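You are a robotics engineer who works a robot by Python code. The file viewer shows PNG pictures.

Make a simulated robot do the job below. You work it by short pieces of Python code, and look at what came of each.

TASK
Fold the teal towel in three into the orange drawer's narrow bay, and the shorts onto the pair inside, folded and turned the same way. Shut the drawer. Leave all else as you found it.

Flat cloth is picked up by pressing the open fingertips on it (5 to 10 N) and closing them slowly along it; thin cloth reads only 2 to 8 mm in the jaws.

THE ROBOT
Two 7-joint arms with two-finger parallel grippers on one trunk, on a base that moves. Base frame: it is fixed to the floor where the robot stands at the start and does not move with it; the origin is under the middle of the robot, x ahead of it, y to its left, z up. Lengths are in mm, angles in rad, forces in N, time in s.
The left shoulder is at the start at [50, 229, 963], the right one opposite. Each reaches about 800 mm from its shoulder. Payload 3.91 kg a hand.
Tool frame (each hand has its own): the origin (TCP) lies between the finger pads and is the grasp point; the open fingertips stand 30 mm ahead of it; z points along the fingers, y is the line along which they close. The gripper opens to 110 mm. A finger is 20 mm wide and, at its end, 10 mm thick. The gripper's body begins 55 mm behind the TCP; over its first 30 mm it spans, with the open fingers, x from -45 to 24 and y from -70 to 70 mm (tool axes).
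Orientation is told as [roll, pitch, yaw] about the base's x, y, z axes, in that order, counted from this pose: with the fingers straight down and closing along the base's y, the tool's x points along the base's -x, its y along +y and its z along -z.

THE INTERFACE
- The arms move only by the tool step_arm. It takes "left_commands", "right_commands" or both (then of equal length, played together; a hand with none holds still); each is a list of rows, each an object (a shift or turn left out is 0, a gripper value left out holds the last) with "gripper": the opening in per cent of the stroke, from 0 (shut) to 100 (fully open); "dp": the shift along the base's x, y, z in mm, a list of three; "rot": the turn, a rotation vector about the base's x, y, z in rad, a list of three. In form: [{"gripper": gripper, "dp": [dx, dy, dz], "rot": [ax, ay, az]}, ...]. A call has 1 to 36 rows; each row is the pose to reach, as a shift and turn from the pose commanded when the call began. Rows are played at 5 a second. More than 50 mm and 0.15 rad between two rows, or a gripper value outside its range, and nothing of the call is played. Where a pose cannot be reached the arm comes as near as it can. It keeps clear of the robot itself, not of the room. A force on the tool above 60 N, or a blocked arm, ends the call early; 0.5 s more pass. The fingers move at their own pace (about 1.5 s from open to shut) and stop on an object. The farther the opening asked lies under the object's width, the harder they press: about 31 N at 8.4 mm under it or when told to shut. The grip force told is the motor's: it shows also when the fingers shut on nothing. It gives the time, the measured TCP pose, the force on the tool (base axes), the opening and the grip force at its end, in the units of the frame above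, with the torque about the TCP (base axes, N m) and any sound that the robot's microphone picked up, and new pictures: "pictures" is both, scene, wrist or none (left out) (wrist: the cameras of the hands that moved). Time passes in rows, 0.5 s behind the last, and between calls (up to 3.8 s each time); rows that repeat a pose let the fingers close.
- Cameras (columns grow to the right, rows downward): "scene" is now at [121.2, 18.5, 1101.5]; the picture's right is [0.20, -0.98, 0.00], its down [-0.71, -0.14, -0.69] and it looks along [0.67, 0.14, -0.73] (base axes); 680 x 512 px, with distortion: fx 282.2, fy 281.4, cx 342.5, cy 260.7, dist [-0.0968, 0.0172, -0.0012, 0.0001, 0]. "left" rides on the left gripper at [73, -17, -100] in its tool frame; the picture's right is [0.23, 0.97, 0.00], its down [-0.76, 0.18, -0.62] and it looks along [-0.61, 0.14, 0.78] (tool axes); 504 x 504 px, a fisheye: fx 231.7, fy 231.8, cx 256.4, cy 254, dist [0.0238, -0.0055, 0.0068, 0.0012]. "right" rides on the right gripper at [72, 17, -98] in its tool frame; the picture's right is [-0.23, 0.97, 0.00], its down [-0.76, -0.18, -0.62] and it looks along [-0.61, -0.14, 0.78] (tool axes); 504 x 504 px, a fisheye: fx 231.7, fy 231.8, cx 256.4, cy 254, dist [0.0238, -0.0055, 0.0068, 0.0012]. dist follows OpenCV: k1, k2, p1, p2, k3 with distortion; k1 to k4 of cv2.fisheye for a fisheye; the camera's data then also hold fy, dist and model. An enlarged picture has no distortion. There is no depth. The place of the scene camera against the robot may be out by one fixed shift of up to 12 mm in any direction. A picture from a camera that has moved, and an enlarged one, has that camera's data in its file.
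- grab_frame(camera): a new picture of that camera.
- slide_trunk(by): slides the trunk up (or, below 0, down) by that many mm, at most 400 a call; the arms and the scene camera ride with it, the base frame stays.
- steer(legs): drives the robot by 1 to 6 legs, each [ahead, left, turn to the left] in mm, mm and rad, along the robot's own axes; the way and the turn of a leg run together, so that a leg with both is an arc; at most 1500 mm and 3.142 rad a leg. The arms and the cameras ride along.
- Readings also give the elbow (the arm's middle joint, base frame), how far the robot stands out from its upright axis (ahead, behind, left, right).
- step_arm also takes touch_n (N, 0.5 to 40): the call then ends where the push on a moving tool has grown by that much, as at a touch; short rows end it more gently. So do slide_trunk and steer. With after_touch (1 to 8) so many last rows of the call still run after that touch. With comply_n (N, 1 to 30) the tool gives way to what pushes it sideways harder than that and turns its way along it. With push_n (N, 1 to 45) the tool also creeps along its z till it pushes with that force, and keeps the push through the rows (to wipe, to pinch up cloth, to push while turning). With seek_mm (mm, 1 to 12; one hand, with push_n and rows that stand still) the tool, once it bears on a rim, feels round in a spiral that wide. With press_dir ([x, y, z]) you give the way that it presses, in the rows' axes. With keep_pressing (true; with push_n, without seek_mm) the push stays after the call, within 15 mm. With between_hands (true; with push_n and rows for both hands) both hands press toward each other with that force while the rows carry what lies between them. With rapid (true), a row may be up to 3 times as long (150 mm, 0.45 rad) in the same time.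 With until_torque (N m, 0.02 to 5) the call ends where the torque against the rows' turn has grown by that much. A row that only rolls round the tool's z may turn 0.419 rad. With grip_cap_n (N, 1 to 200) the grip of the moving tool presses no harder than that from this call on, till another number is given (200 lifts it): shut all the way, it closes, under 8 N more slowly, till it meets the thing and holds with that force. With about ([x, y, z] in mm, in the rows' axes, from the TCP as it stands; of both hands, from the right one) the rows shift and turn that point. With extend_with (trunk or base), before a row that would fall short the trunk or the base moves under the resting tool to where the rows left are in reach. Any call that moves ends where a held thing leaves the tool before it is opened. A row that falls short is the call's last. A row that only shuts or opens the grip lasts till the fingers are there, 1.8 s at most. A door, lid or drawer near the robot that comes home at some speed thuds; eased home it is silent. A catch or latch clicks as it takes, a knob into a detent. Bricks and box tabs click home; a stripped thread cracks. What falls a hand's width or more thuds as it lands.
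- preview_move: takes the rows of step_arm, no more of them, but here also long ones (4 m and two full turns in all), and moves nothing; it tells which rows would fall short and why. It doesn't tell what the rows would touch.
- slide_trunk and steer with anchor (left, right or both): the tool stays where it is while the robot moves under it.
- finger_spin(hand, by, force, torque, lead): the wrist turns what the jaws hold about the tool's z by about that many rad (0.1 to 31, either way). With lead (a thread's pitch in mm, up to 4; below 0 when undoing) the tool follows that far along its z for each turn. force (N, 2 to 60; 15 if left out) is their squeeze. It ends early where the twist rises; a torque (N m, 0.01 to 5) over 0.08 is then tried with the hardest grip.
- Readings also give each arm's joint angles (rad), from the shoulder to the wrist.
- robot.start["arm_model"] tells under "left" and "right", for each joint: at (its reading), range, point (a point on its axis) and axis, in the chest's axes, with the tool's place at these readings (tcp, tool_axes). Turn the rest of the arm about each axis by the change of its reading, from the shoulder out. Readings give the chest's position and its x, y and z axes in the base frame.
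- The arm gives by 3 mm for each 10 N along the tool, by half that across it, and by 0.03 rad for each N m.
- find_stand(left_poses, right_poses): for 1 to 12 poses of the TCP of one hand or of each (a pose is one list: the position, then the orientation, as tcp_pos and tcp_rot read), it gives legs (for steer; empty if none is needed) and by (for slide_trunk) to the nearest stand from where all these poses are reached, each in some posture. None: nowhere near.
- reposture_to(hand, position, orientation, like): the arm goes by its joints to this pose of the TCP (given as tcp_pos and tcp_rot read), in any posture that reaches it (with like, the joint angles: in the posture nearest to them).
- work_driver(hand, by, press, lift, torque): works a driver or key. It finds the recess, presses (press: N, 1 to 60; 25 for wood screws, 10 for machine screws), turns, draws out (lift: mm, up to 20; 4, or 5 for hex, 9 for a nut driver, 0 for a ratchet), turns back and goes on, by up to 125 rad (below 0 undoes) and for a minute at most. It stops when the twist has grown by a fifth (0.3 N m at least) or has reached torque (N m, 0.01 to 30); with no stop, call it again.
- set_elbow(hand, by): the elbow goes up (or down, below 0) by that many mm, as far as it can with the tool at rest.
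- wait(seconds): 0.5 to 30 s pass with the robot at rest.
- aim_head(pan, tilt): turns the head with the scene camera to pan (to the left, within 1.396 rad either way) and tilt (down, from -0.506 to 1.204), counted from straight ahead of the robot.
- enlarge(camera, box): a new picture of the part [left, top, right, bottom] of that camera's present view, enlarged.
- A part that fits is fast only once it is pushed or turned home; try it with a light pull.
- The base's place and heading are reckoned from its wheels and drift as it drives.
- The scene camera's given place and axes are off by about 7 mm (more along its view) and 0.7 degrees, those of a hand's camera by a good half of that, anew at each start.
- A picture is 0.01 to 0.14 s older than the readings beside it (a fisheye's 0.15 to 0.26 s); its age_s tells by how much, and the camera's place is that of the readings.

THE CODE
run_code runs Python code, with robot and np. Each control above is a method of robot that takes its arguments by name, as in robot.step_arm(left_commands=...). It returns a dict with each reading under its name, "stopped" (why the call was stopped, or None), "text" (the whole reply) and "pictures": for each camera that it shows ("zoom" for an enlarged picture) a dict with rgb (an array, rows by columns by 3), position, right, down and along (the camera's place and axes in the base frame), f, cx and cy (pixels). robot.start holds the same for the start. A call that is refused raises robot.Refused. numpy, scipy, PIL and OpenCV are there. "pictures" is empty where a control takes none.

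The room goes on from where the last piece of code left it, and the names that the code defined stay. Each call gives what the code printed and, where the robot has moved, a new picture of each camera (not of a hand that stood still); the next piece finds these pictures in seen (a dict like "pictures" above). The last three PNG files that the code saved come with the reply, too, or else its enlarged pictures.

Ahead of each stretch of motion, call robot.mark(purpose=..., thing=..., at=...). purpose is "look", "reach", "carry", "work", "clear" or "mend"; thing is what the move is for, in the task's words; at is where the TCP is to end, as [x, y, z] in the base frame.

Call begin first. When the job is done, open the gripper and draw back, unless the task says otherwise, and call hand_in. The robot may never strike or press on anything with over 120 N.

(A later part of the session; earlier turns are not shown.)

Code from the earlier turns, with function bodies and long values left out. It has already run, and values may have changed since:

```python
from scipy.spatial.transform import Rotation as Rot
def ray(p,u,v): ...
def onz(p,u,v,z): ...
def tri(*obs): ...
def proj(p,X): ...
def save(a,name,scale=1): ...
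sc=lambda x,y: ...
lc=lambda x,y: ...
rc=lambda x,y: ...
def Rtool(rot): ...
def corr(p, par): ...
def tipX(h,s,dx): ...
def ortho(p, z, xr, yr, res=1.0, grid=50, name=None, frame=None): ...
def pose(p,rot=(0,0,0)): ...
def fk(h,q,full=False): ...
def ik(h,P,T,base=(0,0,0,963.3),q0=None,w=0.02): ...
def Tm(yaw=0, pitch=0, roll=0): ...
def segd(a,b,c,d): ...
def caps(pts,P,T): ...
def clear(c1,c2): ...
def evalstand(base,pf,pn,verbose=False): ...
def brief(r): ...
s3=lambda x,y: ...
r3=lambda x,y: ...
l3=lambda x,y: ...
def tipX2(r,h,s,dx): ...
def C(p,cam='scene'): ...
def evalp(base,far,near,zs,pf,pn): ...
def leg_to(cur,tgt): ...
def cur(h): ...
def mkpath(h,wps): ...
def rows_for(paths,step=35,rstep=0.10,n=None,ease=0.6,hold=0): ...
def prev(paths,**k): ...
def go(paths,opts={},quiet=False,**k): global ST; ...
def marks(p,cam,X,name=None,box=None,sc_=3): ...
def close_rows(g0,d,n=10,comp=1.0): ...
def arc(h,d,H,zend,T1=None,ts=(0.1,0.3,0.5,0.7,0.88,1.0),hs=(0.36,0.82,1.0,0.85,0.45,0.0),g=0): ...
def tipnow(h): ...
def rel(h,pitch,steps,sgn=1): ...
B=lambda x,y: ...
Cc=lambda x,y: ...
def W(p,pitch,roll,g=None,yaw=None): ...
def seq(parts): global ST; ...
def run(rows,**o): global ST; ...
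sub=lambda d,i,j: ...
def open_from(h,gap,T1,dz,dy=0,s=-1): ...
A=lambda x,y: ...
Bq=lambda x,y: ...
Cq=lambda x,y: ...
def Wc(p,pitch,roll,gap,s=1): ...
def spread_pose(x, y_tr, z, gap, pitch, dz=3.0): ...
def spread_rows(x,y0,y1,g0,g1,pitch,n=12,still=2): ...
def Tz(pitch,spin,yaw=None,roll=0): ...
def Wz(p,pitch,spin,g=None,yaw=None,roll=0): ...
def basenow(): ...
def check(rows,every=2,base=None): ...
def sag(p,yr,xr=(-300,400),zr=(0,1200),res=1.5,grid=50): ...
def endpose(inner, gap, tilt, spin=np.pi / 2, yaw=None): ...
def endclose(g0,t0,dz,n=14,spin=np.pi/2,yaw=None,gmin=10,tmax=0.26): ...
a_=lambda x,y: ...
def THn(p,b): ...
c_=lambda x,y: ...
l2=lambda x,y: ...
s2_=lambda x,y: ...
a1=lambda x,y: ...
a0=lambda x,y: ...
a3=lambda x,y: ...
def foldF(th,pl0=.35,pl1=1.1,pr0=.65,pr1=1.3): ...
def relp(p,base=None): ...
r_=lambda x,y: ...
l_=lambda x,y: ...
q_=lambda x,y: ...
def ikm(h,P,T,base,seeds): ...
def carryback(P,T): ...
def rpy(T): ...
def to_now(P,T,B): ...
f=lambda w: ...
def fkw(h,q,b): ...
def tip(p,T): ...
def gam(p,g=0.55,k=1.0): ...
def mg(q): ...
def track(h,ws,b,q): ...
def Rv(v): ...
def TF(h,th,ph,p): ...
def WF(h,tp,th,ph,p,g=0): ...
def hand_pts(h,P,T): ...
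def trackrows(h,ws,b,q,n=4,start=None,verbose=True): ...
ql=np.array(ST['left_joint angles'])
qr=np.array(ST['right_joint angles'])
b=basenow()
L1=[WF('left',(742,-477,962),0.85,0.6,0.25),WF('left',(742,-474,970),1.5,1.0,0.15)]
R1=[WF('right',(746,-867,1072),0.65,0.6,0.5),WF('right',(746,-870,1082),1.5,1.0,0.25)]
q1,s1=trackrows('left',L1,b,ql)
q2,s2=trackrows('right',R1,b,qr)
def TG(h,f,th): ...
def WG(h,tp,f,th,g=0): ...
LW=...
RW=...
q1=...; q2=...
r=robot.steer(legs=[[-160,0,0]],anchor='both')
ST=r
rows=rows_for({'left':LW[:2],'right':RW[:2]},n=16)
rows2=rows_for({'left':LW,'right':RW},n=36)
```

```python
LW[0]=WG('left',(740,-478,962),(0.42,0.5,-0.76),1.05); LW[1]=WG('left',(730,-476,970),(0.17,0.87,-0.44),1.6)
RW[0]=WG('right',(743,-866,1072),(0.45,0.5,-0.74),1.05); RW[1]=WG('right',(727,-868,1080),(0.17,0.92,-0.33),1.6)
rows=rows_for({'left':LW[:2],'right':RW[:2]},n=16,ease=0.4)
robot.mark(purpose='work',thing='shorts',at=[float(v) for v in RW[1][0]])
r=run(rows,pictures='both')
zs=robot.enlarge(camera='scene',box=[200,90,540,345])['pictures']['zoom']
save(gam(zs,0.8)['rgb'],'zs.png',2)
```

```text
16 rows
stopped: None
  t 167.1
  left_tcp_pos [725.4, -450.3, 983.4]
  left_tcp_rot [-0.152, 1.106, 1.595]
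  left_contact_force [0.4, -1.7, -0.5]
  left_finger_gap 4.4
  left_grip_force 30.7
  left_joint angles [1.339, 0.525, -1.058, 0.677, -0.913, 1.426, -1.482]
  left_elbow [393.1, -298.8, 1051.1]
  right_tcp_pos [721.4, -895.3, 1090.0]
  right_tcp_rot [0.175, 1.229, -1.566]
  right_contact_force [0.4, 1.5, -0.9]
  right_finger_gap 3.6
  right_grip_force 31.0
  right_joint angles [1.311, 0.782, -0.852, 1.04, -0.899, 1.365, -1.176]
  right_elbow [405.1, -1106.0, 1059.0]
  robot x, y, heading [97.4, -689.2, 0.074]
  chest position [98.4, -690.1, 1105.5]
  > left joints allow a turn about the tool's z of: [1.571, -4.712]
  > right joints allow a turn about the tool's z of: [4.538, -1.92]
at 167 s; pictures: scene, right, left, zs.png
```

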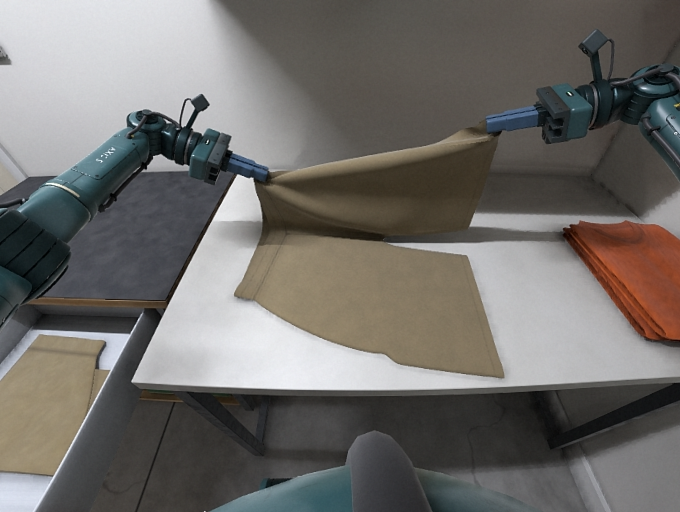

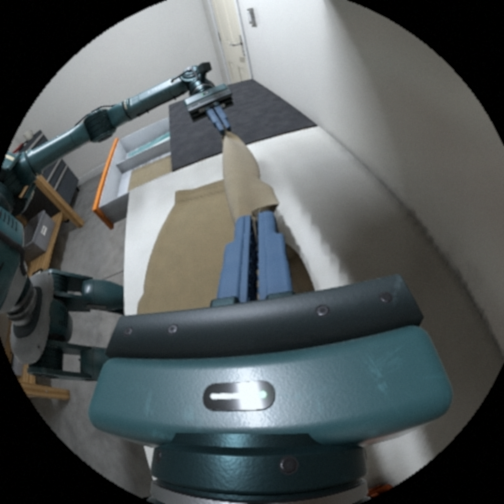

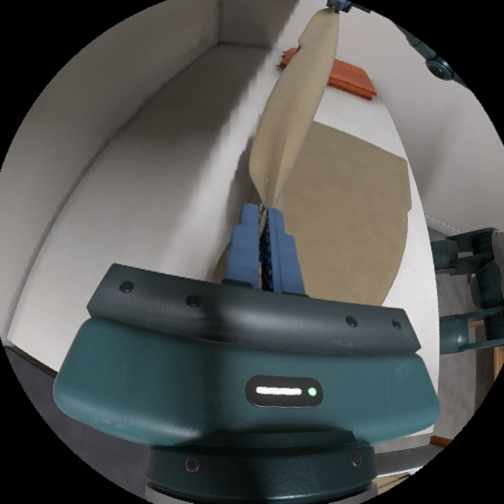

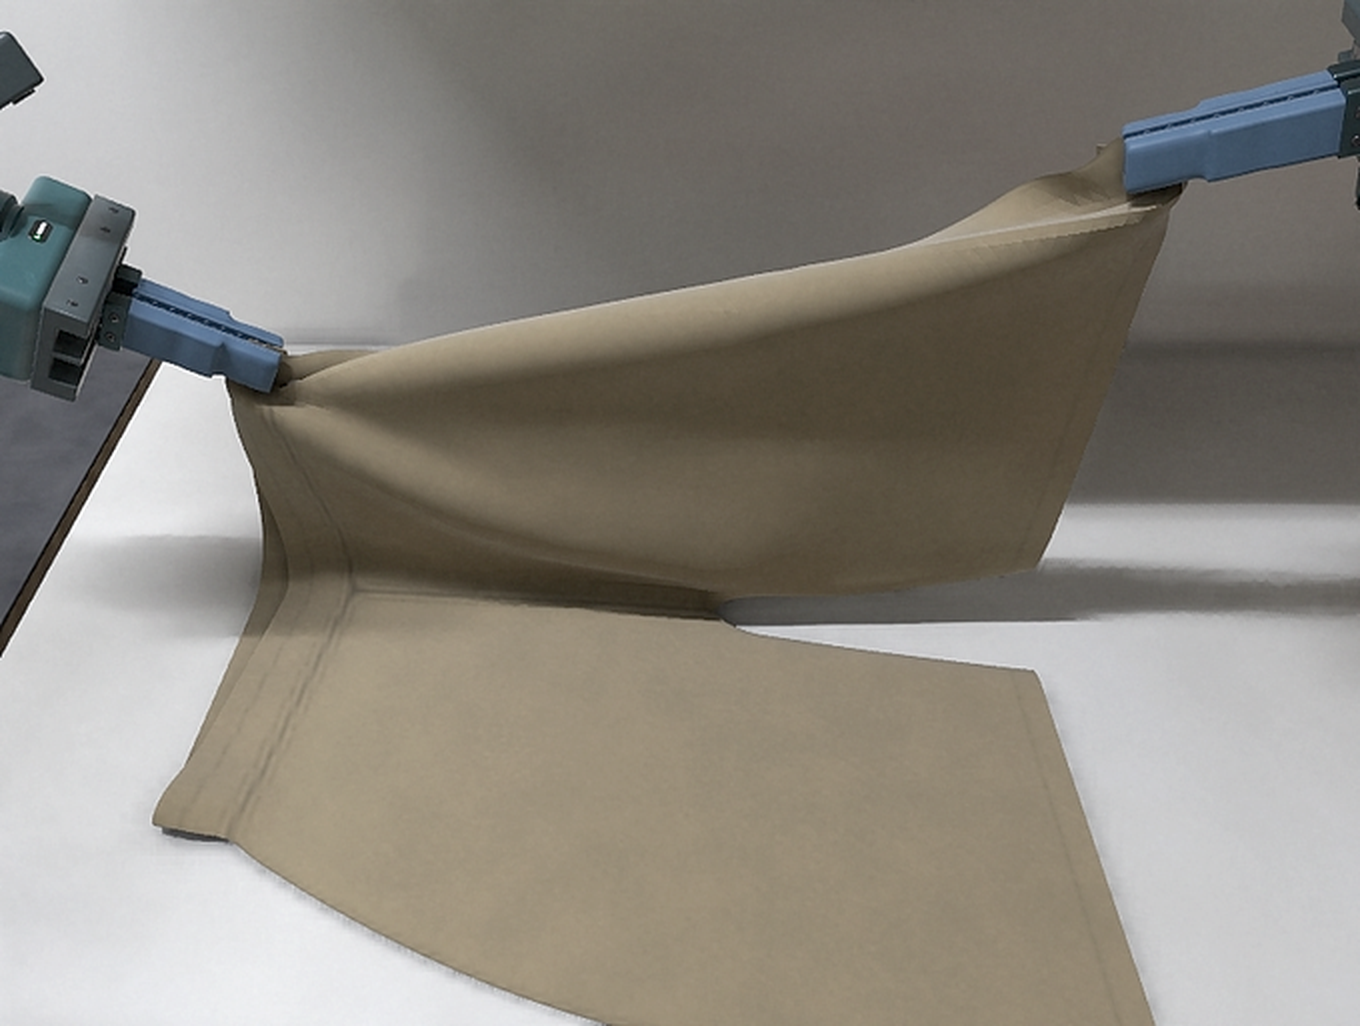

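```python
zr=robot.enlarge(camera='right',box=[180,110,320,250])['pictures']['zoom']
zl=robot.enlarge(camera='left',box=[180,0,410,230])['pictures']['zoom']
save(gam(zr,0.8)['rgb'],'zr.png',2); save(gam(zl,0.8)['rgb'],'zl.png',2)
```

```text
at 168 s; pictures: zr.png, zl.png
```

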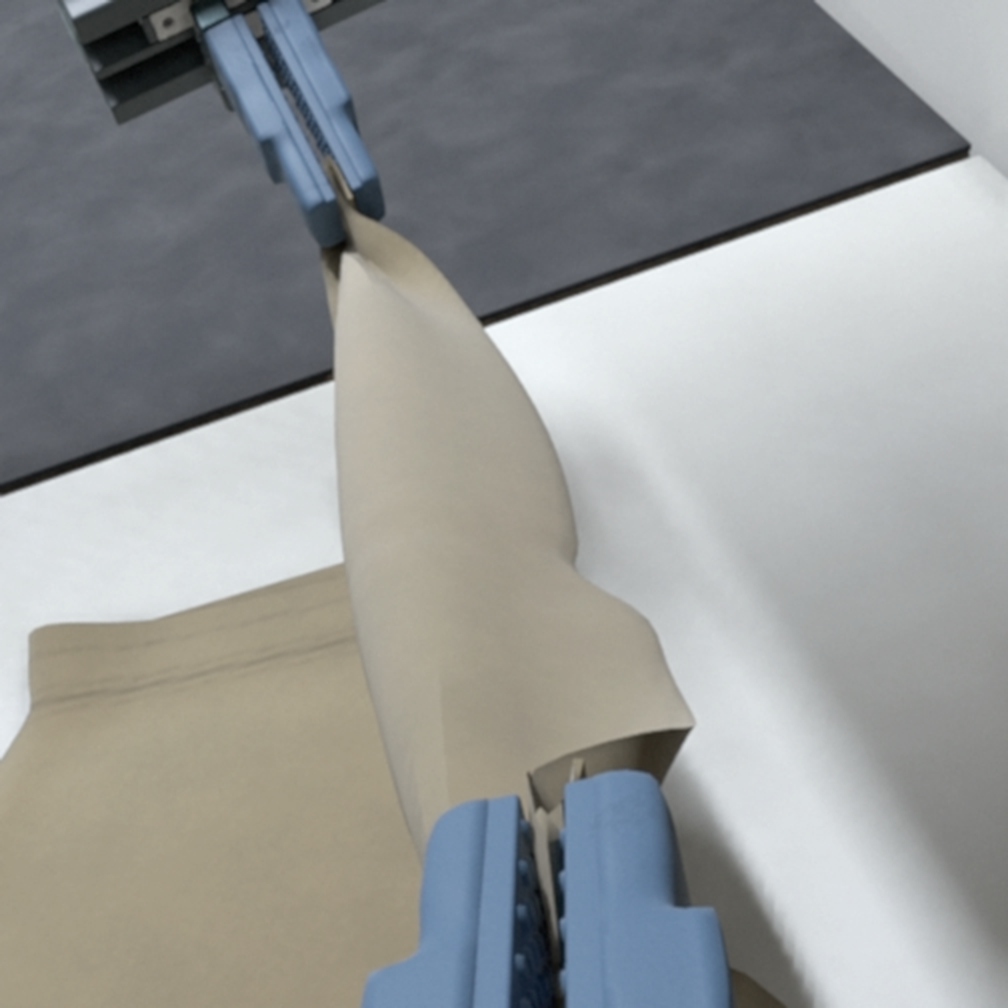

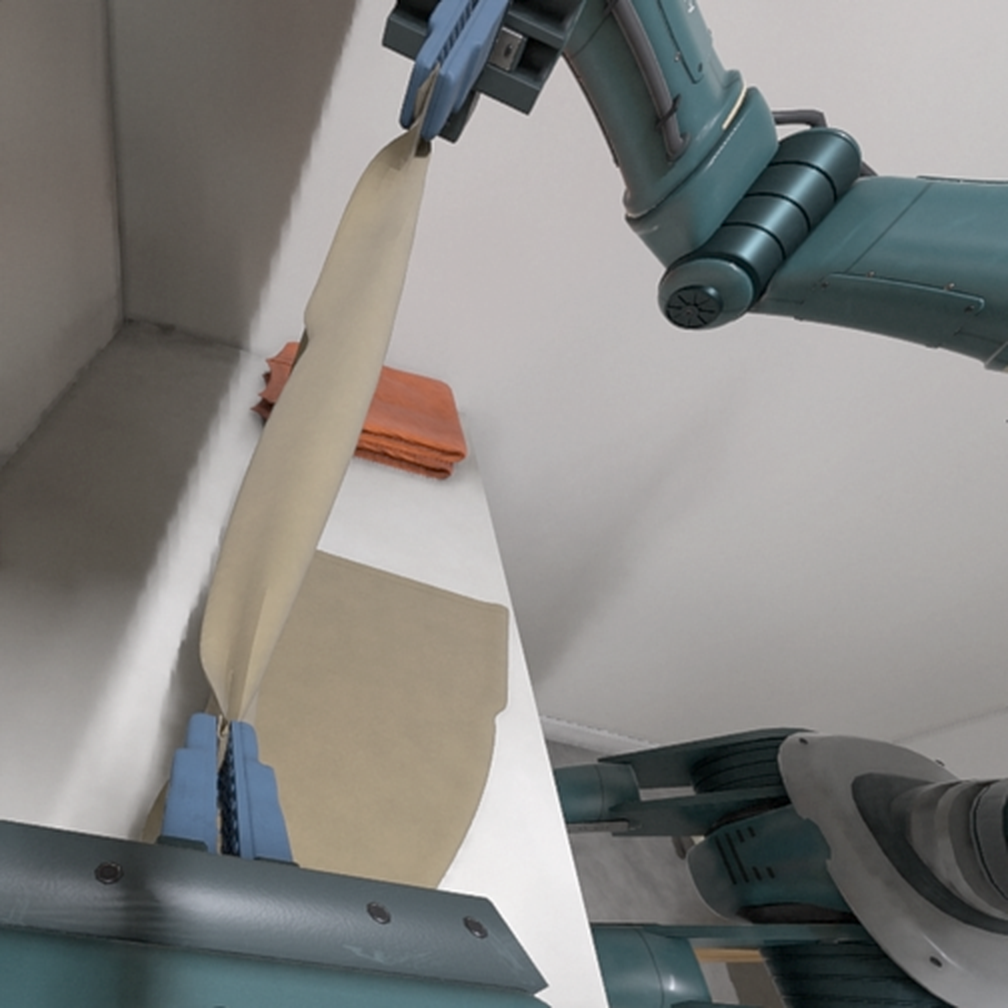

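```python
ql=np.array(ST['left_joint angles']);qr=np.array(ST['right_joint angles']); b=basenow()
H=np.pi/2
LW=[WF('left',(665,-475,936),2.15,H+0.15,-0.05),WF('left',(606,-474,888),2.65,H+0.45,0.2),WF('left',(572,-473,850),2.95,H+0.65,0.33),WF('left',(560,-473,830),3.05,H+0.72,0.35)]
RW=[WF('right',(612,-869,1016),2.15,H+0.15,0.15),WF('right',(515,-870,934),2.65,H+0.45,0.45),WF('right',(462,-871,868),2.95,H+0.65,0.6),WF('right',(442,-871,832),3.05,H+0.72,0.62)]
trackrows('left',LW,b,ql); trackrows('right',RW,b,qr)
def corners(w): 
    t=w[0]+30*w[1][:,2]; return t-10*w[1][:,0],t+10*w[1][:,0]
for a,c in [(cur('left'),cur('right'))]+list(zip(LW,RW)):
    n1,f1=corners(a);n2,f2=corners(c); print('near %.0f far %.0f'%(np.linalg.norm(n1-n2),np.linalg.norm(f1-f2)))
rows=rows_for({'left':LW,'right':RW},n=24)
print(robot.preview_move(**rows)['text'])
```

```text
l turn 0.73 err 0.0 marg 0.17 6 [ 1.21  0.41 -0.9   0.37 -0.76  1.84 -2.32] el [ 399. -329. 1014.] f [-0.1  -0.99 -0.12] zmin 886
l turn 0.57 err 0.0 marg 0.03 6 [ 1.26  0.42 -1.36  0.41 -0.61  1.97 -2.93] el [ 401. -328. 1021.] f [-0.38 -0.88 -0.28] zmin 843
l turn 0.32 err 0.0 marg 0.03 7 [ 1.1   0.55 -1.03  0.83 -1.06  1.88 -2.97] el [ 367. -292.  991.] f [-0.43 -0.75 -0.5 ] zmin 829
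l turn 0.11 err 0.0 marg 0.03 7 [ 1.04  0.61 -1.    1.   -1.15  1.8  -2.97] el [ 351. -277.  981.] f [-0.4  -0.71 -0.59] zmin 820
r turn 0.78 err 0.0 marg 0.39 6 [ 0.85  0.79 -0.57  1.18 -0.57  1.62 -1.98] el [  360. -1114.   968.] f [-0.21  0.98  0.04] zmin 949
r turn 0.58 err 0.0 marg 0.08 6 [ 0.74  0.78 -0.61  1.28 -0.73  1.92 -2.45] el [  347. -1112.   948.] f [-0.57  0.81 -0.14] zmin 876
r turn 0.32 err 0.0 marg 0.07 6 [ 0.65  0.84 -0.67  1.49 -0.96  1.92 -2.65] el [  325. -1126.   943.] f [-0.65  0.66 -0.38] zmin 834
r turn 0.11 err 0.0 marg 0.11 6 [ 0.58  0.88 -0.68  1.59 -1.08  1.84 -2.72] el [  309. -1135.   941.] f [-0.63  0.61 -0.48] zmin 810
near 413 far 399
near 405 far 406
near 404 far 414
near 407 far 420
near 409 far 421
every row is in reach
at 168 s; pictures: scene
```

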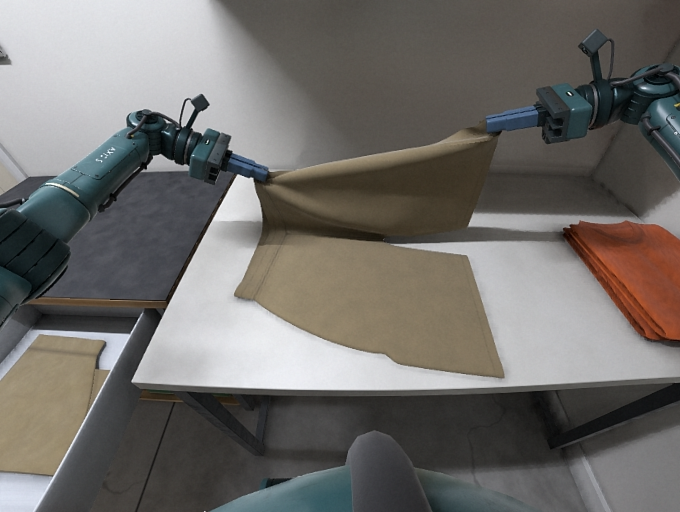

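```python
LW=[WF('left',(660,-472,936),2.15,H+0.18,-0.1),WF('left',(602,-470,888),2.62,H+0.48,0.15),WF('left',(572,-471,850),2.9,H+0.68,0.26),WF('left',(560,-472,830),3.0,H+0.75,0.28)]
RW=[WF('right',(608,-871,1016),2.15,H+0.15,0.15),WF('right',(513,-873,934),2.65,H+0.45,0.42),WF('right',(462,-873,868),2.95,H+0.7,0.55),WF('right',(442,-872,832),3.05,H+0.82,0.55)]
trackrows('left',LW,b,ql); trackrows('right',RW,b,qr)
for a,c in list(zip(LW,RW)):
    n1,f1=corners(a);n2,f2=corners(c); print('near %.0f far %.0f'%(np.linalg.norm(n1-n2),np.linalg.norm(f1-f2)))
rows=rows_for({'left':LW[:2],'right':RW[:2]},n=15,ease=0.4)
t_=robot.preview_move(**rows)['text']; print(t_)
if 'every row' in t_:
    robot.mark(purpose='work',thing='shorts',at=[float(v) for v in RW[-1][0]])
    r=run(rows,pictures='both')
    zs=robot.enlarge(camera='scene',box=[200,170,560,440])['pictures']['zoom']
    save(gam(zs,0.8)['rgb'],'zs.png',2)
```

```text
l turn 0.71 err 0.0 marg 0.24 6 [ 1.18  0.48 -0.91  0.53 -0.78  1.77 -2.27] el [ 387. -310. 1009.] f [-0.09 -0.98 -0.18] zmin 891
l turn 0.54 err 0.0 marg 0.06 6 [ 1.16  0.47 -0.98  0.57 -0.92  1.95 -2.78] el [ 385. -312. 1001.] f [-0.36 -0.88 -0.32] zmin 848
l turn 0.31 err 0.0 marg 0.08 6 [ 1.09  0.59 -1.03  0.9  -1.06  1.83 -2.9 ] el [ 360. -282.  991.] f [-0.39 -0.75 -0.53] zmin 833
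l turn 0.11 err 0.0 marg 0.09 7 [ 1.05  0.65 -1.04  1.06 -1.12  1.74 -2.91] el [ 345. -267.  986.] f [-0.37 -0.7  -0.61] zmin 823
r turn 0.78 err 0.0 marg 0.4 6 [ 0.83  0.8  -0.57  1.2  -0.56  1.61 -1.98] el [  357. -1117.   968.] f [-0.21  0.98  0.04] zmin 949
r turn 0.57 err 0.0 marg 0.11 6 [ 0.72  0.81 -0.6   1.32 -0.73  1.9  -2.45] el [  340. -1119.   950.] f [-0.55  0.82 -0.16] zmin 878
r turn 0.36 err 0.0 marg 0.11 6 [ 0.65  0.87 -0.67  1.54 -0.99  1.88 -2.62] el [  321. -1133.   949.] f [-0.62  0.65 -0.44] zmin 841
r turn 0.16 err 0.0 marg 0.15 6 [ 0.59  0.92 -0.69  1.67 -1.13  1.79 -2.63] el [  306. -1144.   950.] f [-0.58  0.58 -0.57] zmin 822
near 410 far 411
near 411 far 420
near 412 far 423
near 412 far 422
every row is in reach
15 rows
stopped: None
  t 171.5
  left_tcp_pos [612.4, -443.2, 897.8]
  left_tcp_rot [-1.178, 0.588, -0.162]
  left_contact_force [0.1, -0.3, -0.7]
  left_finger_gap 4.4
  left_grip_force 31.3
  left_joint angles [1.152, 0.478, -0.972, 0.574, -0.925, 1.955, -2.775]
  left_elbow [384.9, -312.0, 1000.0]
  right_tcp_pos [529.5, -898.0, 938.4]
  right_tcp_rot [1.375, 0.63, 0.463]
  right_contact_force [0.6, 0.6, -0.2]
  right_finger_gap 3.4
  right_grip_force 30.4
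  right_joint angles [0.73, 0.819, -0.621, 1.319, -0.719, 1.881, -2.456]
  right_elbow [339.0, -1121.0, 952.1]
  robot x, y, heading [97.4, -689.2, 0.074]
  chest position [98.4, -690.1, 1104.6]
  > left joints allow a turn about the tool's z of: [0.175, -5.934]
  > right joints allow a turn about the tool's z of: [5.934, -0.524]
at 172 s; pictures: scene, right, left, zs.png
```

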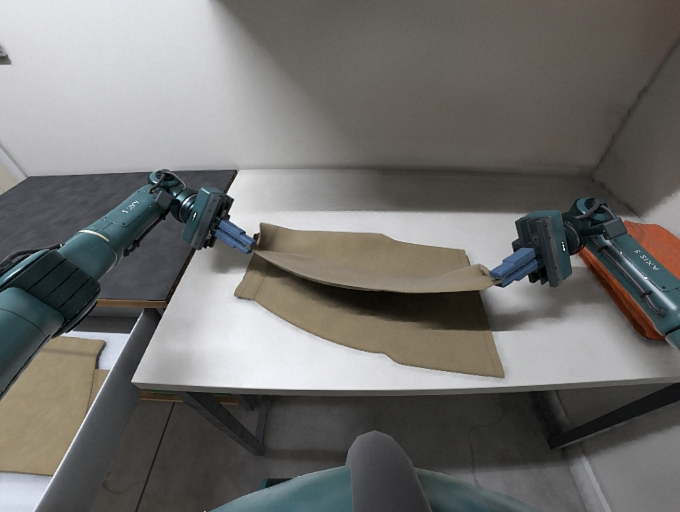

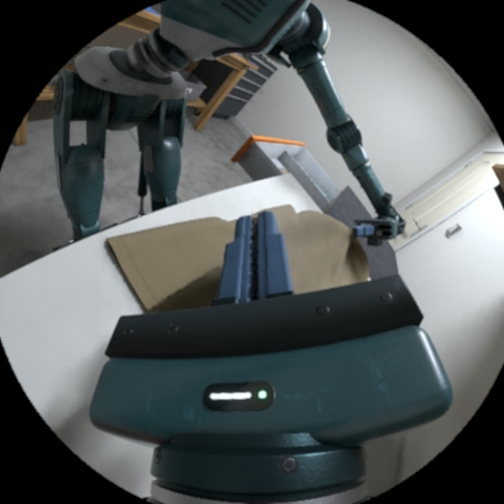

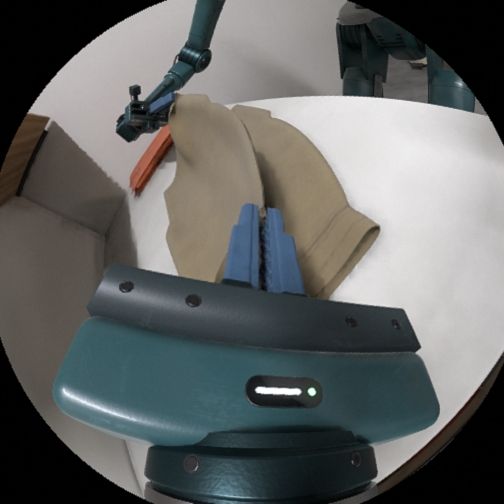

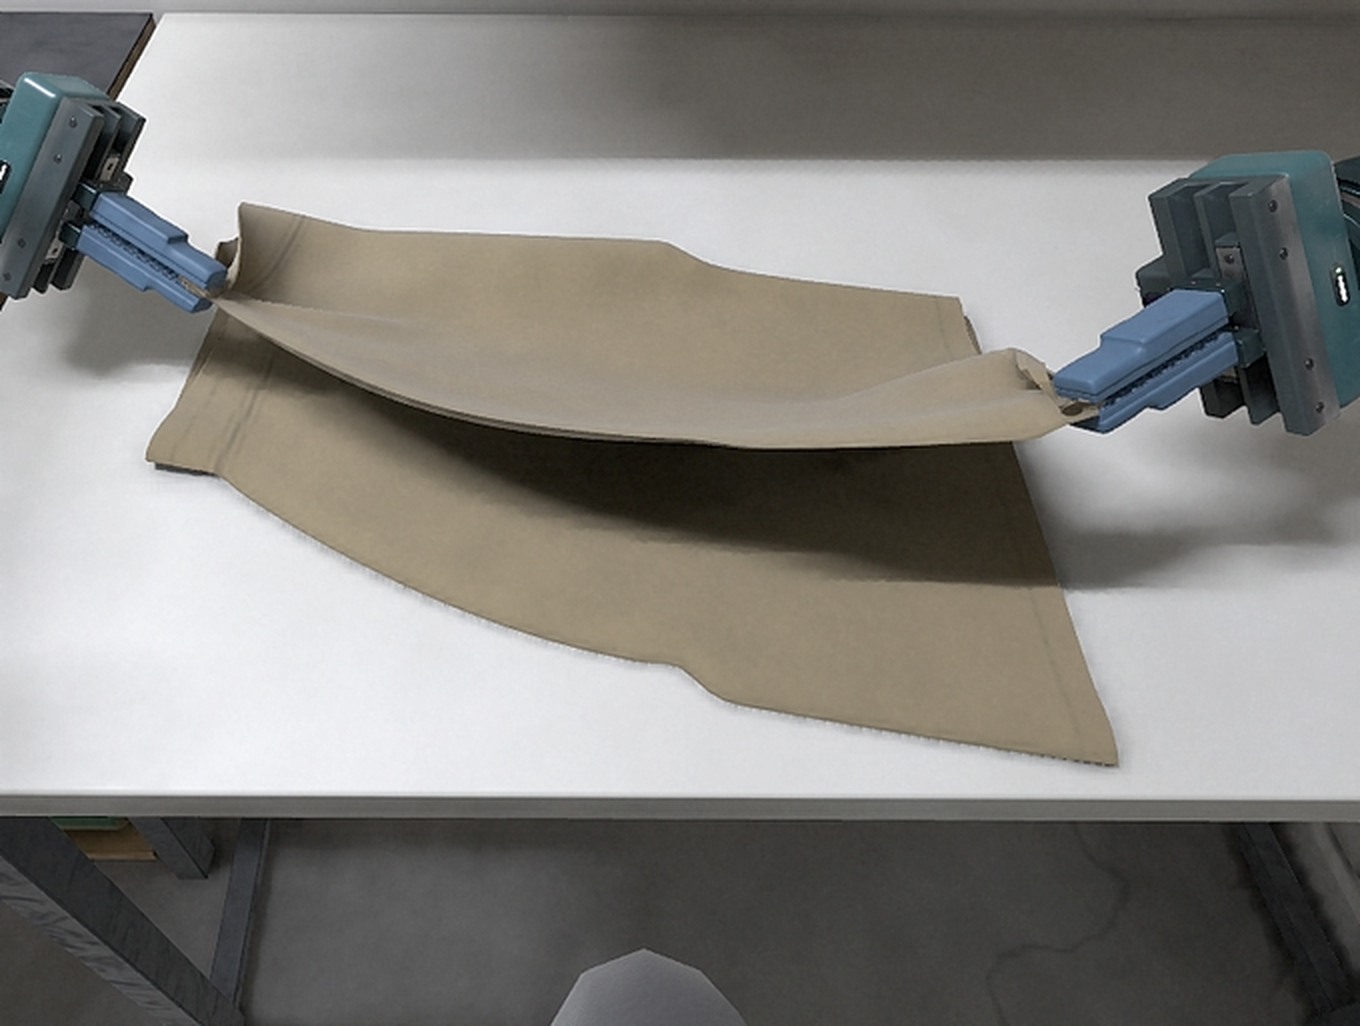

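```python
o=ortho(C(zs),802,(380,830),(-1000,-350),0.5,grid=50,name='o.png')
print(tipnow('left'),tipnow('right'))
```

```text
[ 601.643 -469.525  888.245] [ 513.281 -873.207  933.684]
at 172 s; pictures: o.png
```

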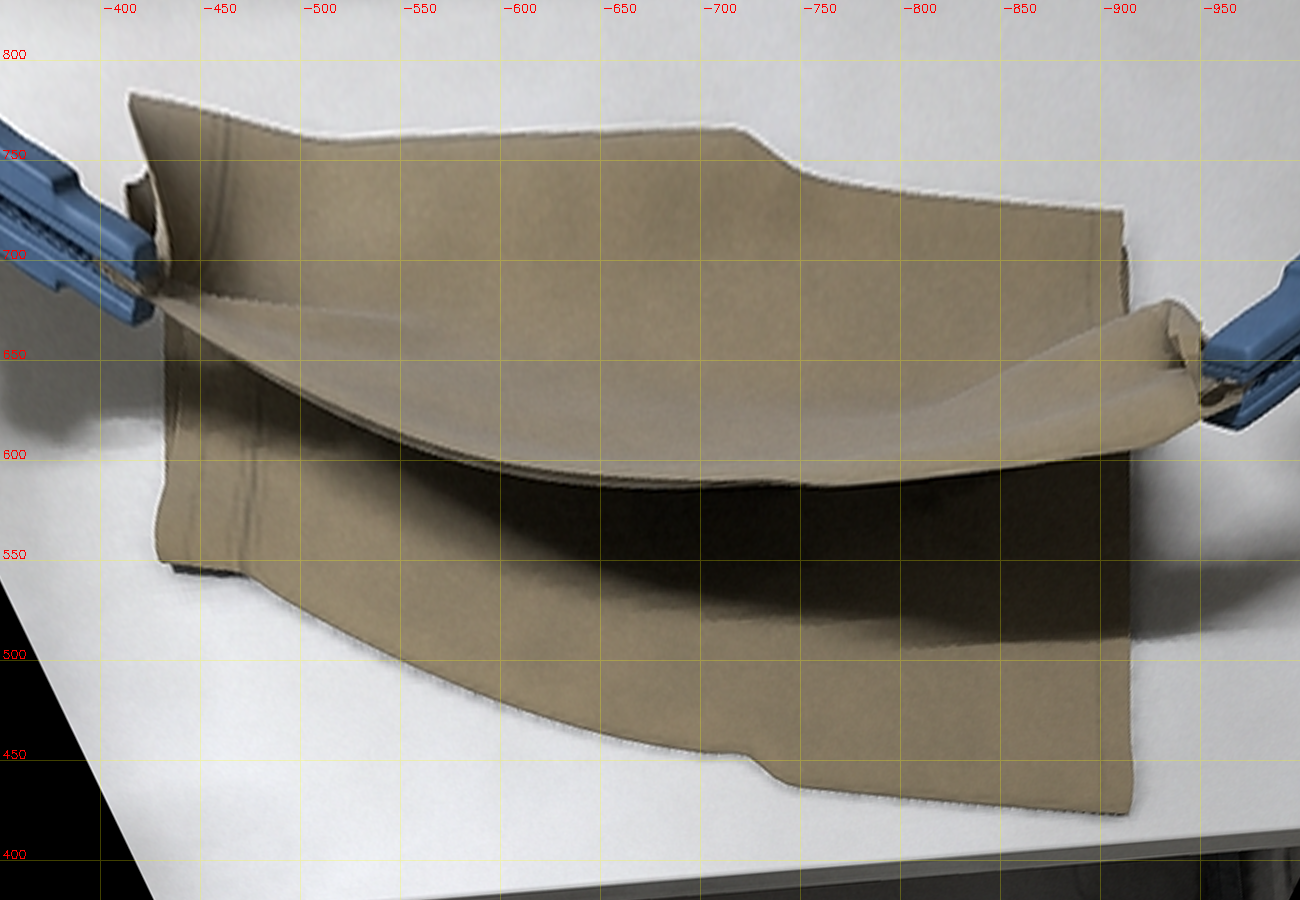

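```python
LW2=[WF('left',(572,-471,852),2.9,H+0.68,0.26),WF('left',(557,-472,828),3.0,H+0.75,0.28)]
RW2=[WF('right',(463,-873,872),2.95,H+0.7,0.55),WF('right',(438,-873,830),3.05,H+0.82,0.55)]
rows=rows_for({'left':LW2,'right':RW2},n=10,ease=0.5)
t_=robot.preview_move(**rows)['text']; print(t_)
if 'every row' in t_:
    r=run(rows,pictures='both')
    zs=robot.enlarge(camera='scene',box=[200,170,560,440])['pictures']['zoom']
    save(gam(zs,0.8)['rgb'],'zs.png',2)
    o=ortho(C(zs),806,(380,830),(-1000,-350),0.5,grid=50,name='o.png')
```

```text
every row is in reach
10 rows
stopped: None
  t 175.6
  left_tcp_pos [568.1, -450.6, 846.6]
  left_tcp_rot [-0.867, 0.326, -0.211]
  left_contact_force [0.4, 0.2, -0.3]
  left_finger_gap 4.4
  left_grip_force 30.8
  left_joint angles [1.047, 0.674, -1.063, 1.082, -1.108, 1.721, -2.911]
  left_elbow [342.2, -263.0, 986.9]
  right_tcp_pos [455.6, -890.5, 847.4]
  right_tcp_rot [0.873, 0.473, 0.422]
  right_contact_force [0.8, 0.5, 0.3]
  right_finger_gap 3.4
  right_grip_force 30.5
  right_joint angles [0.607, 0.944, -0.735, 1.682, -1.117, 1.765, -2.649]
  right_elbow [304.1, -1149.0, 956.0]
  robot x, y, heading [97.4, -689.2, 0.074]
  chest position [98.5, -690.1, 1105.9]
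  > left joints allow a turn about the tool's z of: [0.0, -6.283]
  > right joints allow a turn about the tool's z of: [5.76, -0.349]
at 176 s; pictures: scene, right, left, zs.png, o.png
```

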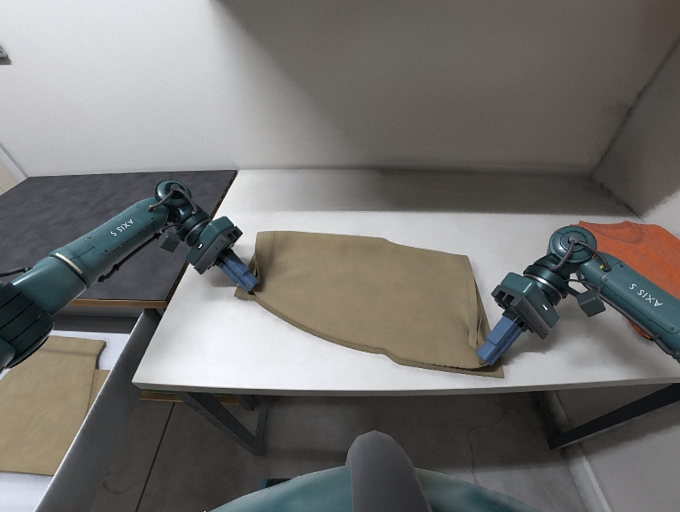

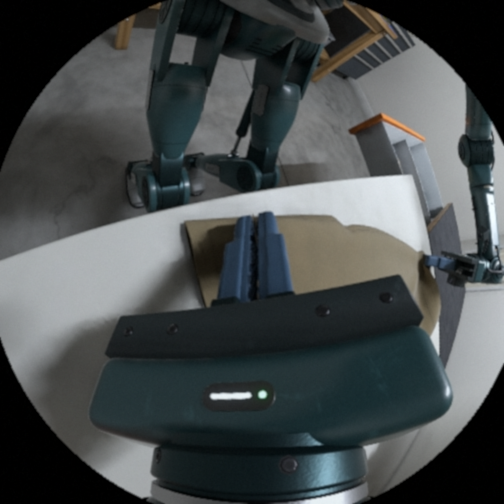

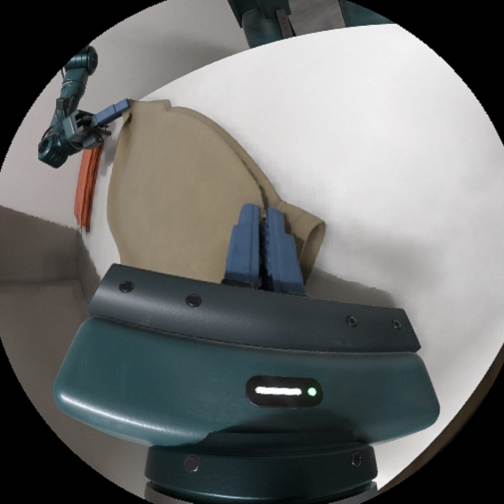

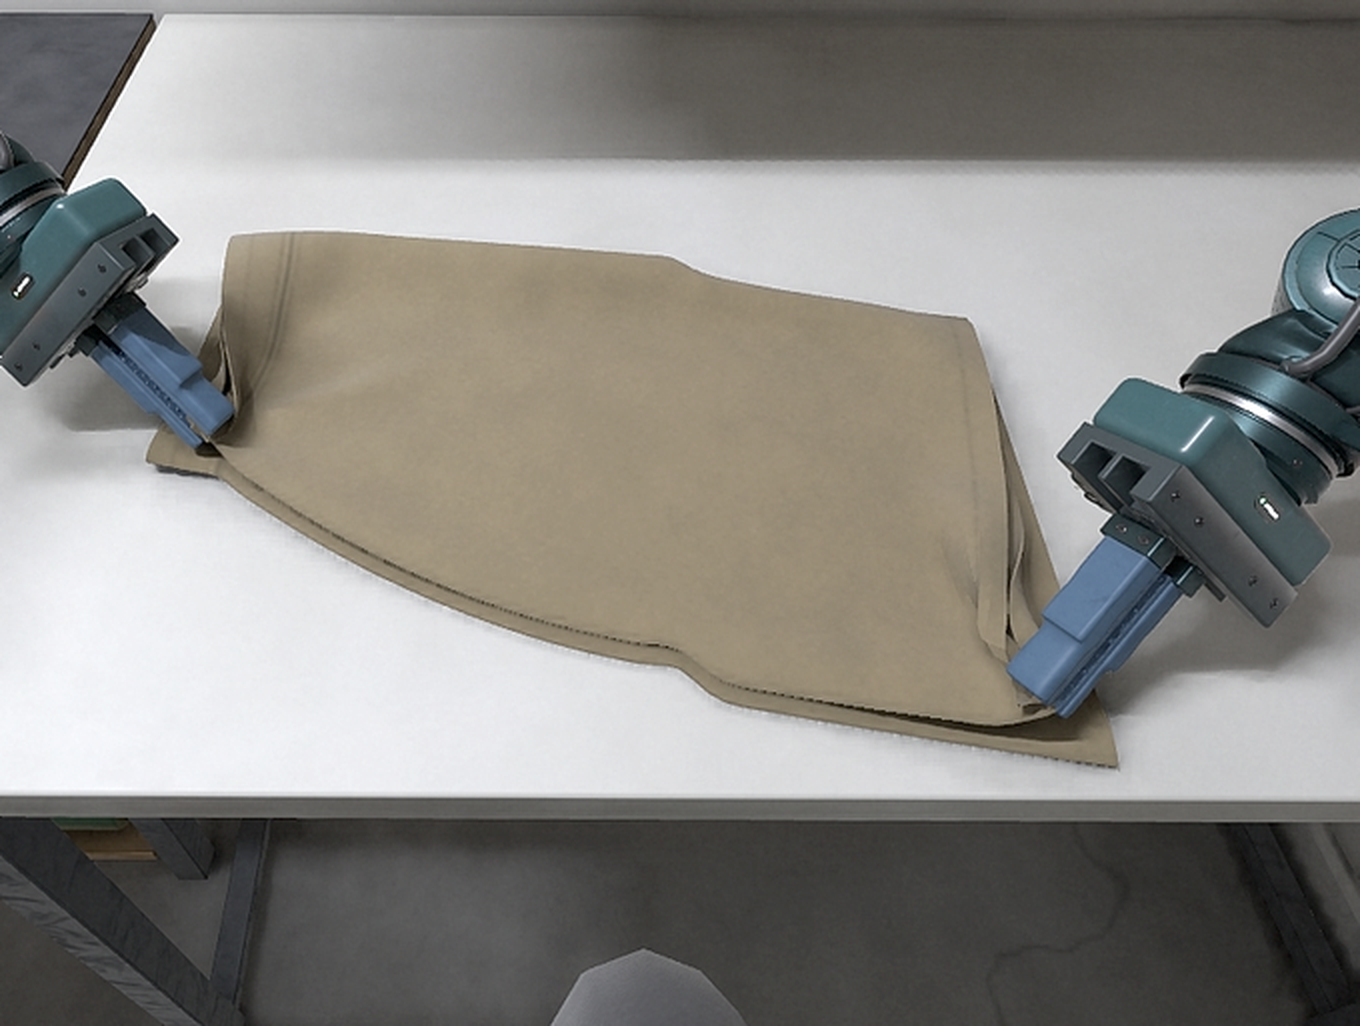

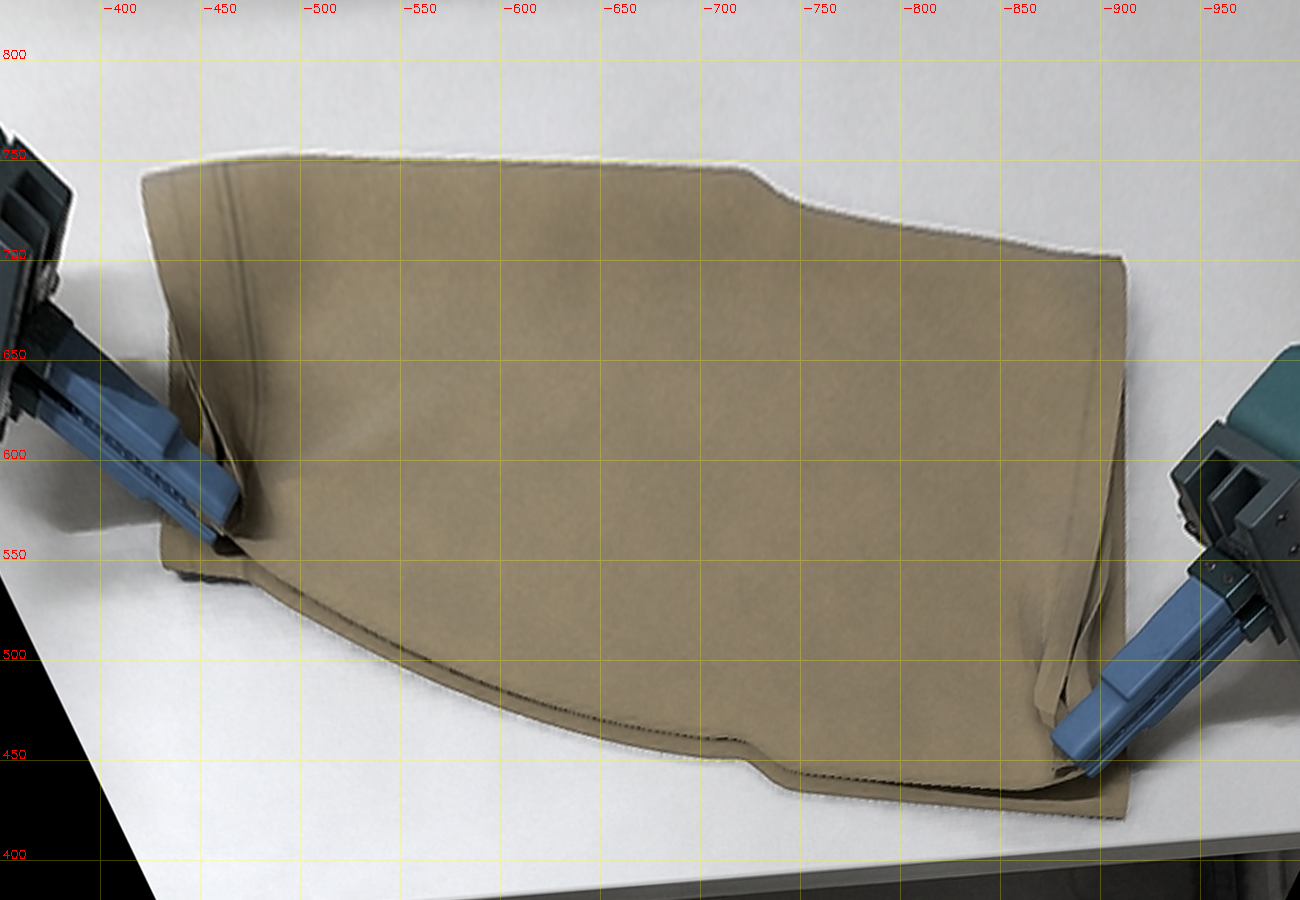

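```python
z1=robot.enlarge(camera='scene',box=[220,235,310,303])['pictures']['zoom']
z2=robot.enlarge(camera='scene',box=[440,305,540,380])['pictures']['zoom']
save(gam(z1,0.8)['rgb'],'z1.png',1.5); save(gam(z2,0.8)['rgb'],'z2.png',1.5)
```

```text
at 176 s; pictures: z1.png, z2.png
```

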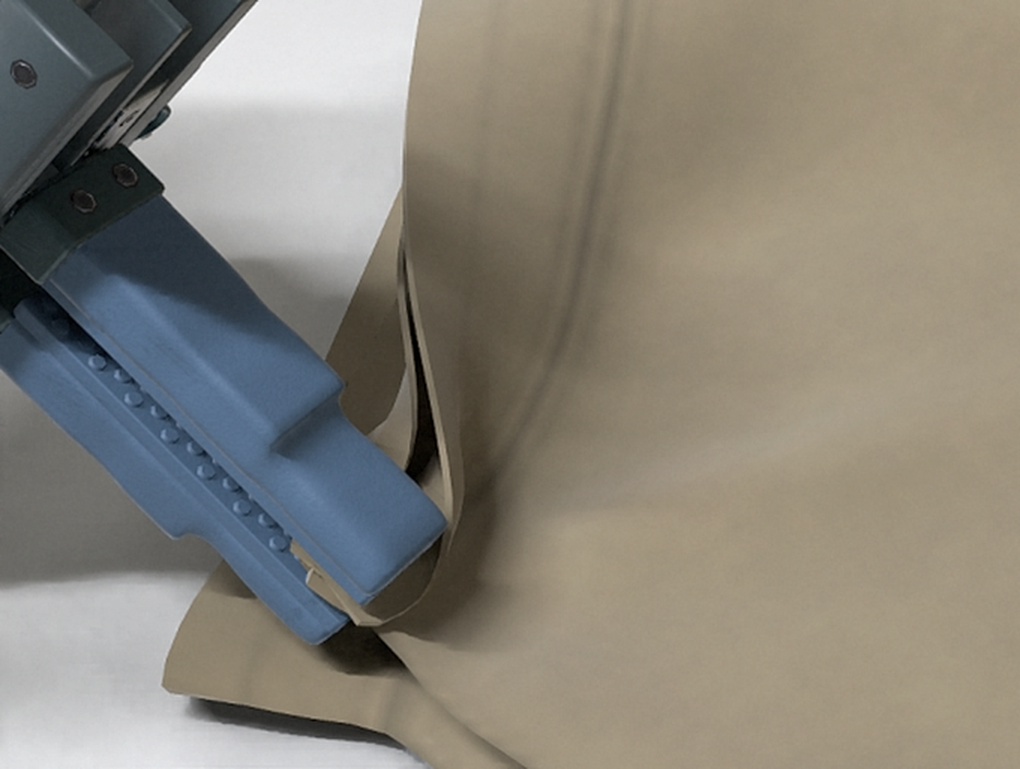

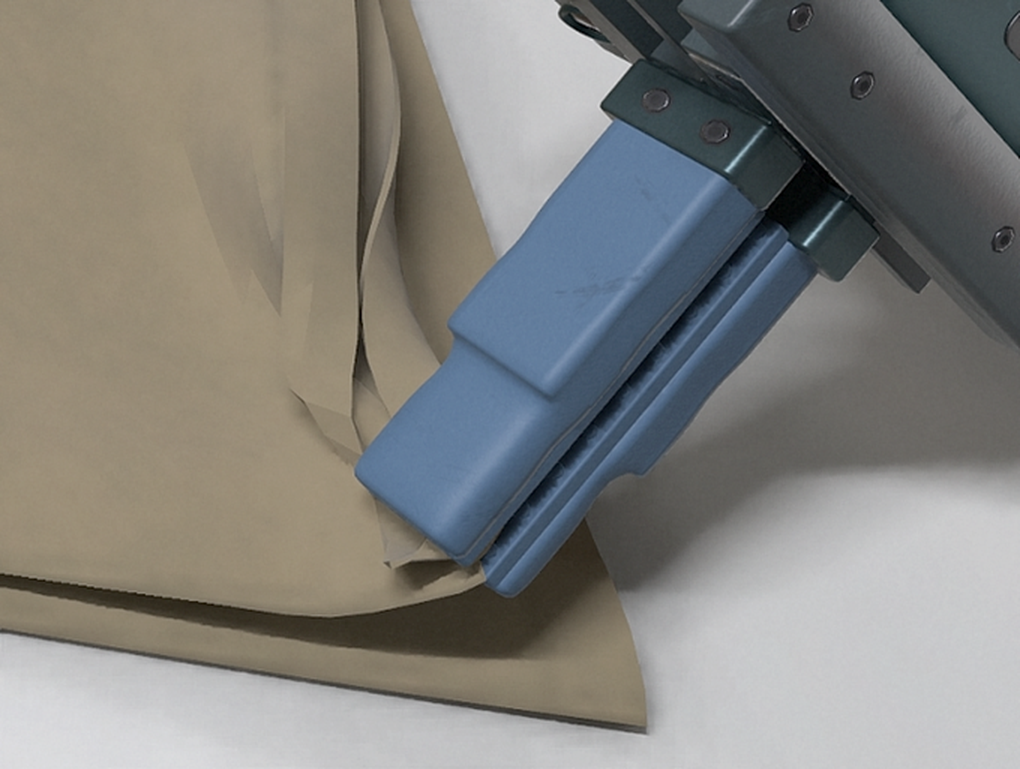

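```python
Tl=cur('left')[1];Tr=cur('right')[1]; tl=tipnow('left');tr=tipnow('right')
def Wt(tp,T,g): return (tip(tp,T),T,g)
a=({'left':[Wt(tl+[-3,2,1],Tl,16)],'right':[Wt(tr+[-4,-2,1],Tr,16)]},dict(n=3,ease=0))
Tl2=Tz(0.15,0,0,-0.3);Tr2=Tz(0.15,0,0,0.3)
bq=({'left':[Wt(tl+[0,30,8],Tl,20),Wt(tl+[-5,70,35],Tl,28),Wz((530,-350,925),0.2,0,49,yaw=0,roll=-0.25)],
     'right':[Wt(tr+[0,-30,8],Tr,20),Wt(tr+[8,-62,35],Tr,28),Wz((500,-915,935),0.25,0,49,yaw=0,roll=0.25)]},dict(n=13,ease=0.4))
rows=seq([a,bq])
t_=robot.preview_move(**rows)['text']; print(t_); check(rows,3)
```

```text
every row is in reach
0  l [ 567. -450.  847.] e=0.0 el=[ 341. -262.  988.] r [ 454. -891.  848.] e=0.0 el=[  303. -1150.   957.] clear 338
3  l [ 568. -426.  853.] e=0.0 el=[ 339. -257.  993.] r [ 455. -915.  853.] e=0.0 el=[  296. -1160.   967.] clear 338
6  l [ 559. -372.  895.] e=0.0 el=[ 317. -225. 1019.] r [ 468. -952.  897.] e=0.0 el=[  288. -1179.   997.] clear 338
9  l [ 546. -353.  928.] e=0.0 el=[ 278. -192. 1042.] r [ 481. -950.  934.] e=0.0 el=[  275. -1195.  1027.] clear 338
12  l [ 534. -344.  948.] e=0.0 el=[ 246. -173. 1058.] r [ 490. -939.  957.] e=0.0 el=[  270. -1200.  1042.] clear 338
15  l [ 524. -343.  953.] e=0.0 el=[ 225. -164. 1067.] r [ 493. -922.  963.] e=0.0 el=[  279. -1196.  1038.] clear 338
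at 176 s; pictures: scene
```

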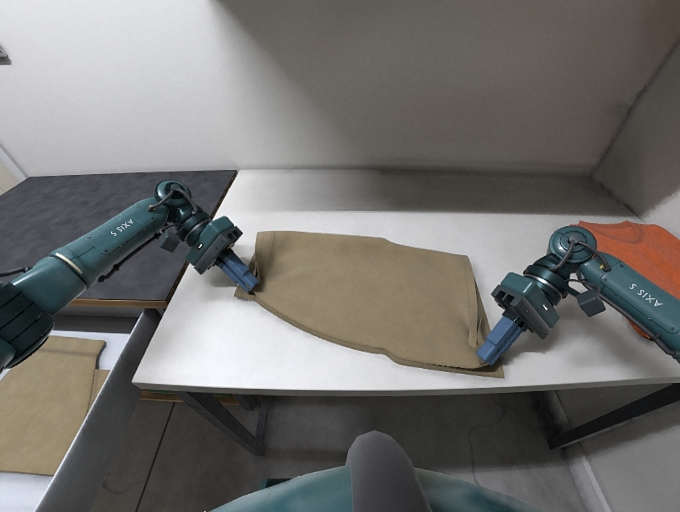

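```python
robot.mark(purpose='clear',thing='shorts',at=[493,-922,963])
r=run(rows,pictures='scene')
zs=robot.enlarge(camera='scene',box=[200,170,560,440])['pictures']['zoom']
save(gam(zs,0.8)['rgb'],'zs.png',2)
o=ortho(C(zs),806,(380,830),(-1000,-350),0.5,grid=50,name='o.png')
```

```text
16 rows
stopped: None
  t 179.5
  left_tcp_pos [523.8, -342.5, 954.2]
  left_tcp_rot [-0.258, -0.196, 0.046]
  left_contact_force [0.1, 0.3, -0.3]
  left_finger_gap 55.1
  left_grip_force 0.0
  left_joint angles [1.15, 1.23, -0.974, 1.887, -1.531, 1.497, -2.578]
  left_elbow [224.1, -164.0, 1067.0]
  right_tcp_pos [492.3, -922.0, 962.9]
  right_tcp_rot [0.258, -0.246, -0.07]
  right_contact_force [0.2, -0.4, 0.1]
  right_finger_gap 53.6
  right_grip_force 0.1
  right_joint angles [0.803, 1.232, -0.572, 2.297, -1.665, 1.574, -2.105]
  right_elbow [278.1, -1196.0, 1038.9]
  robot x, y, heading [97.4, -689.2, 0.074]
  chest position [98.4, -690.1, 1105.9]
  > left joints allow a turn about the tool's z of: [0.349, -5.585]
  > right joints allow a turn about the tool's z of: [5.061, -0.873]
at 180 s; pictures: scene, right, left, zs.png, o.png
```

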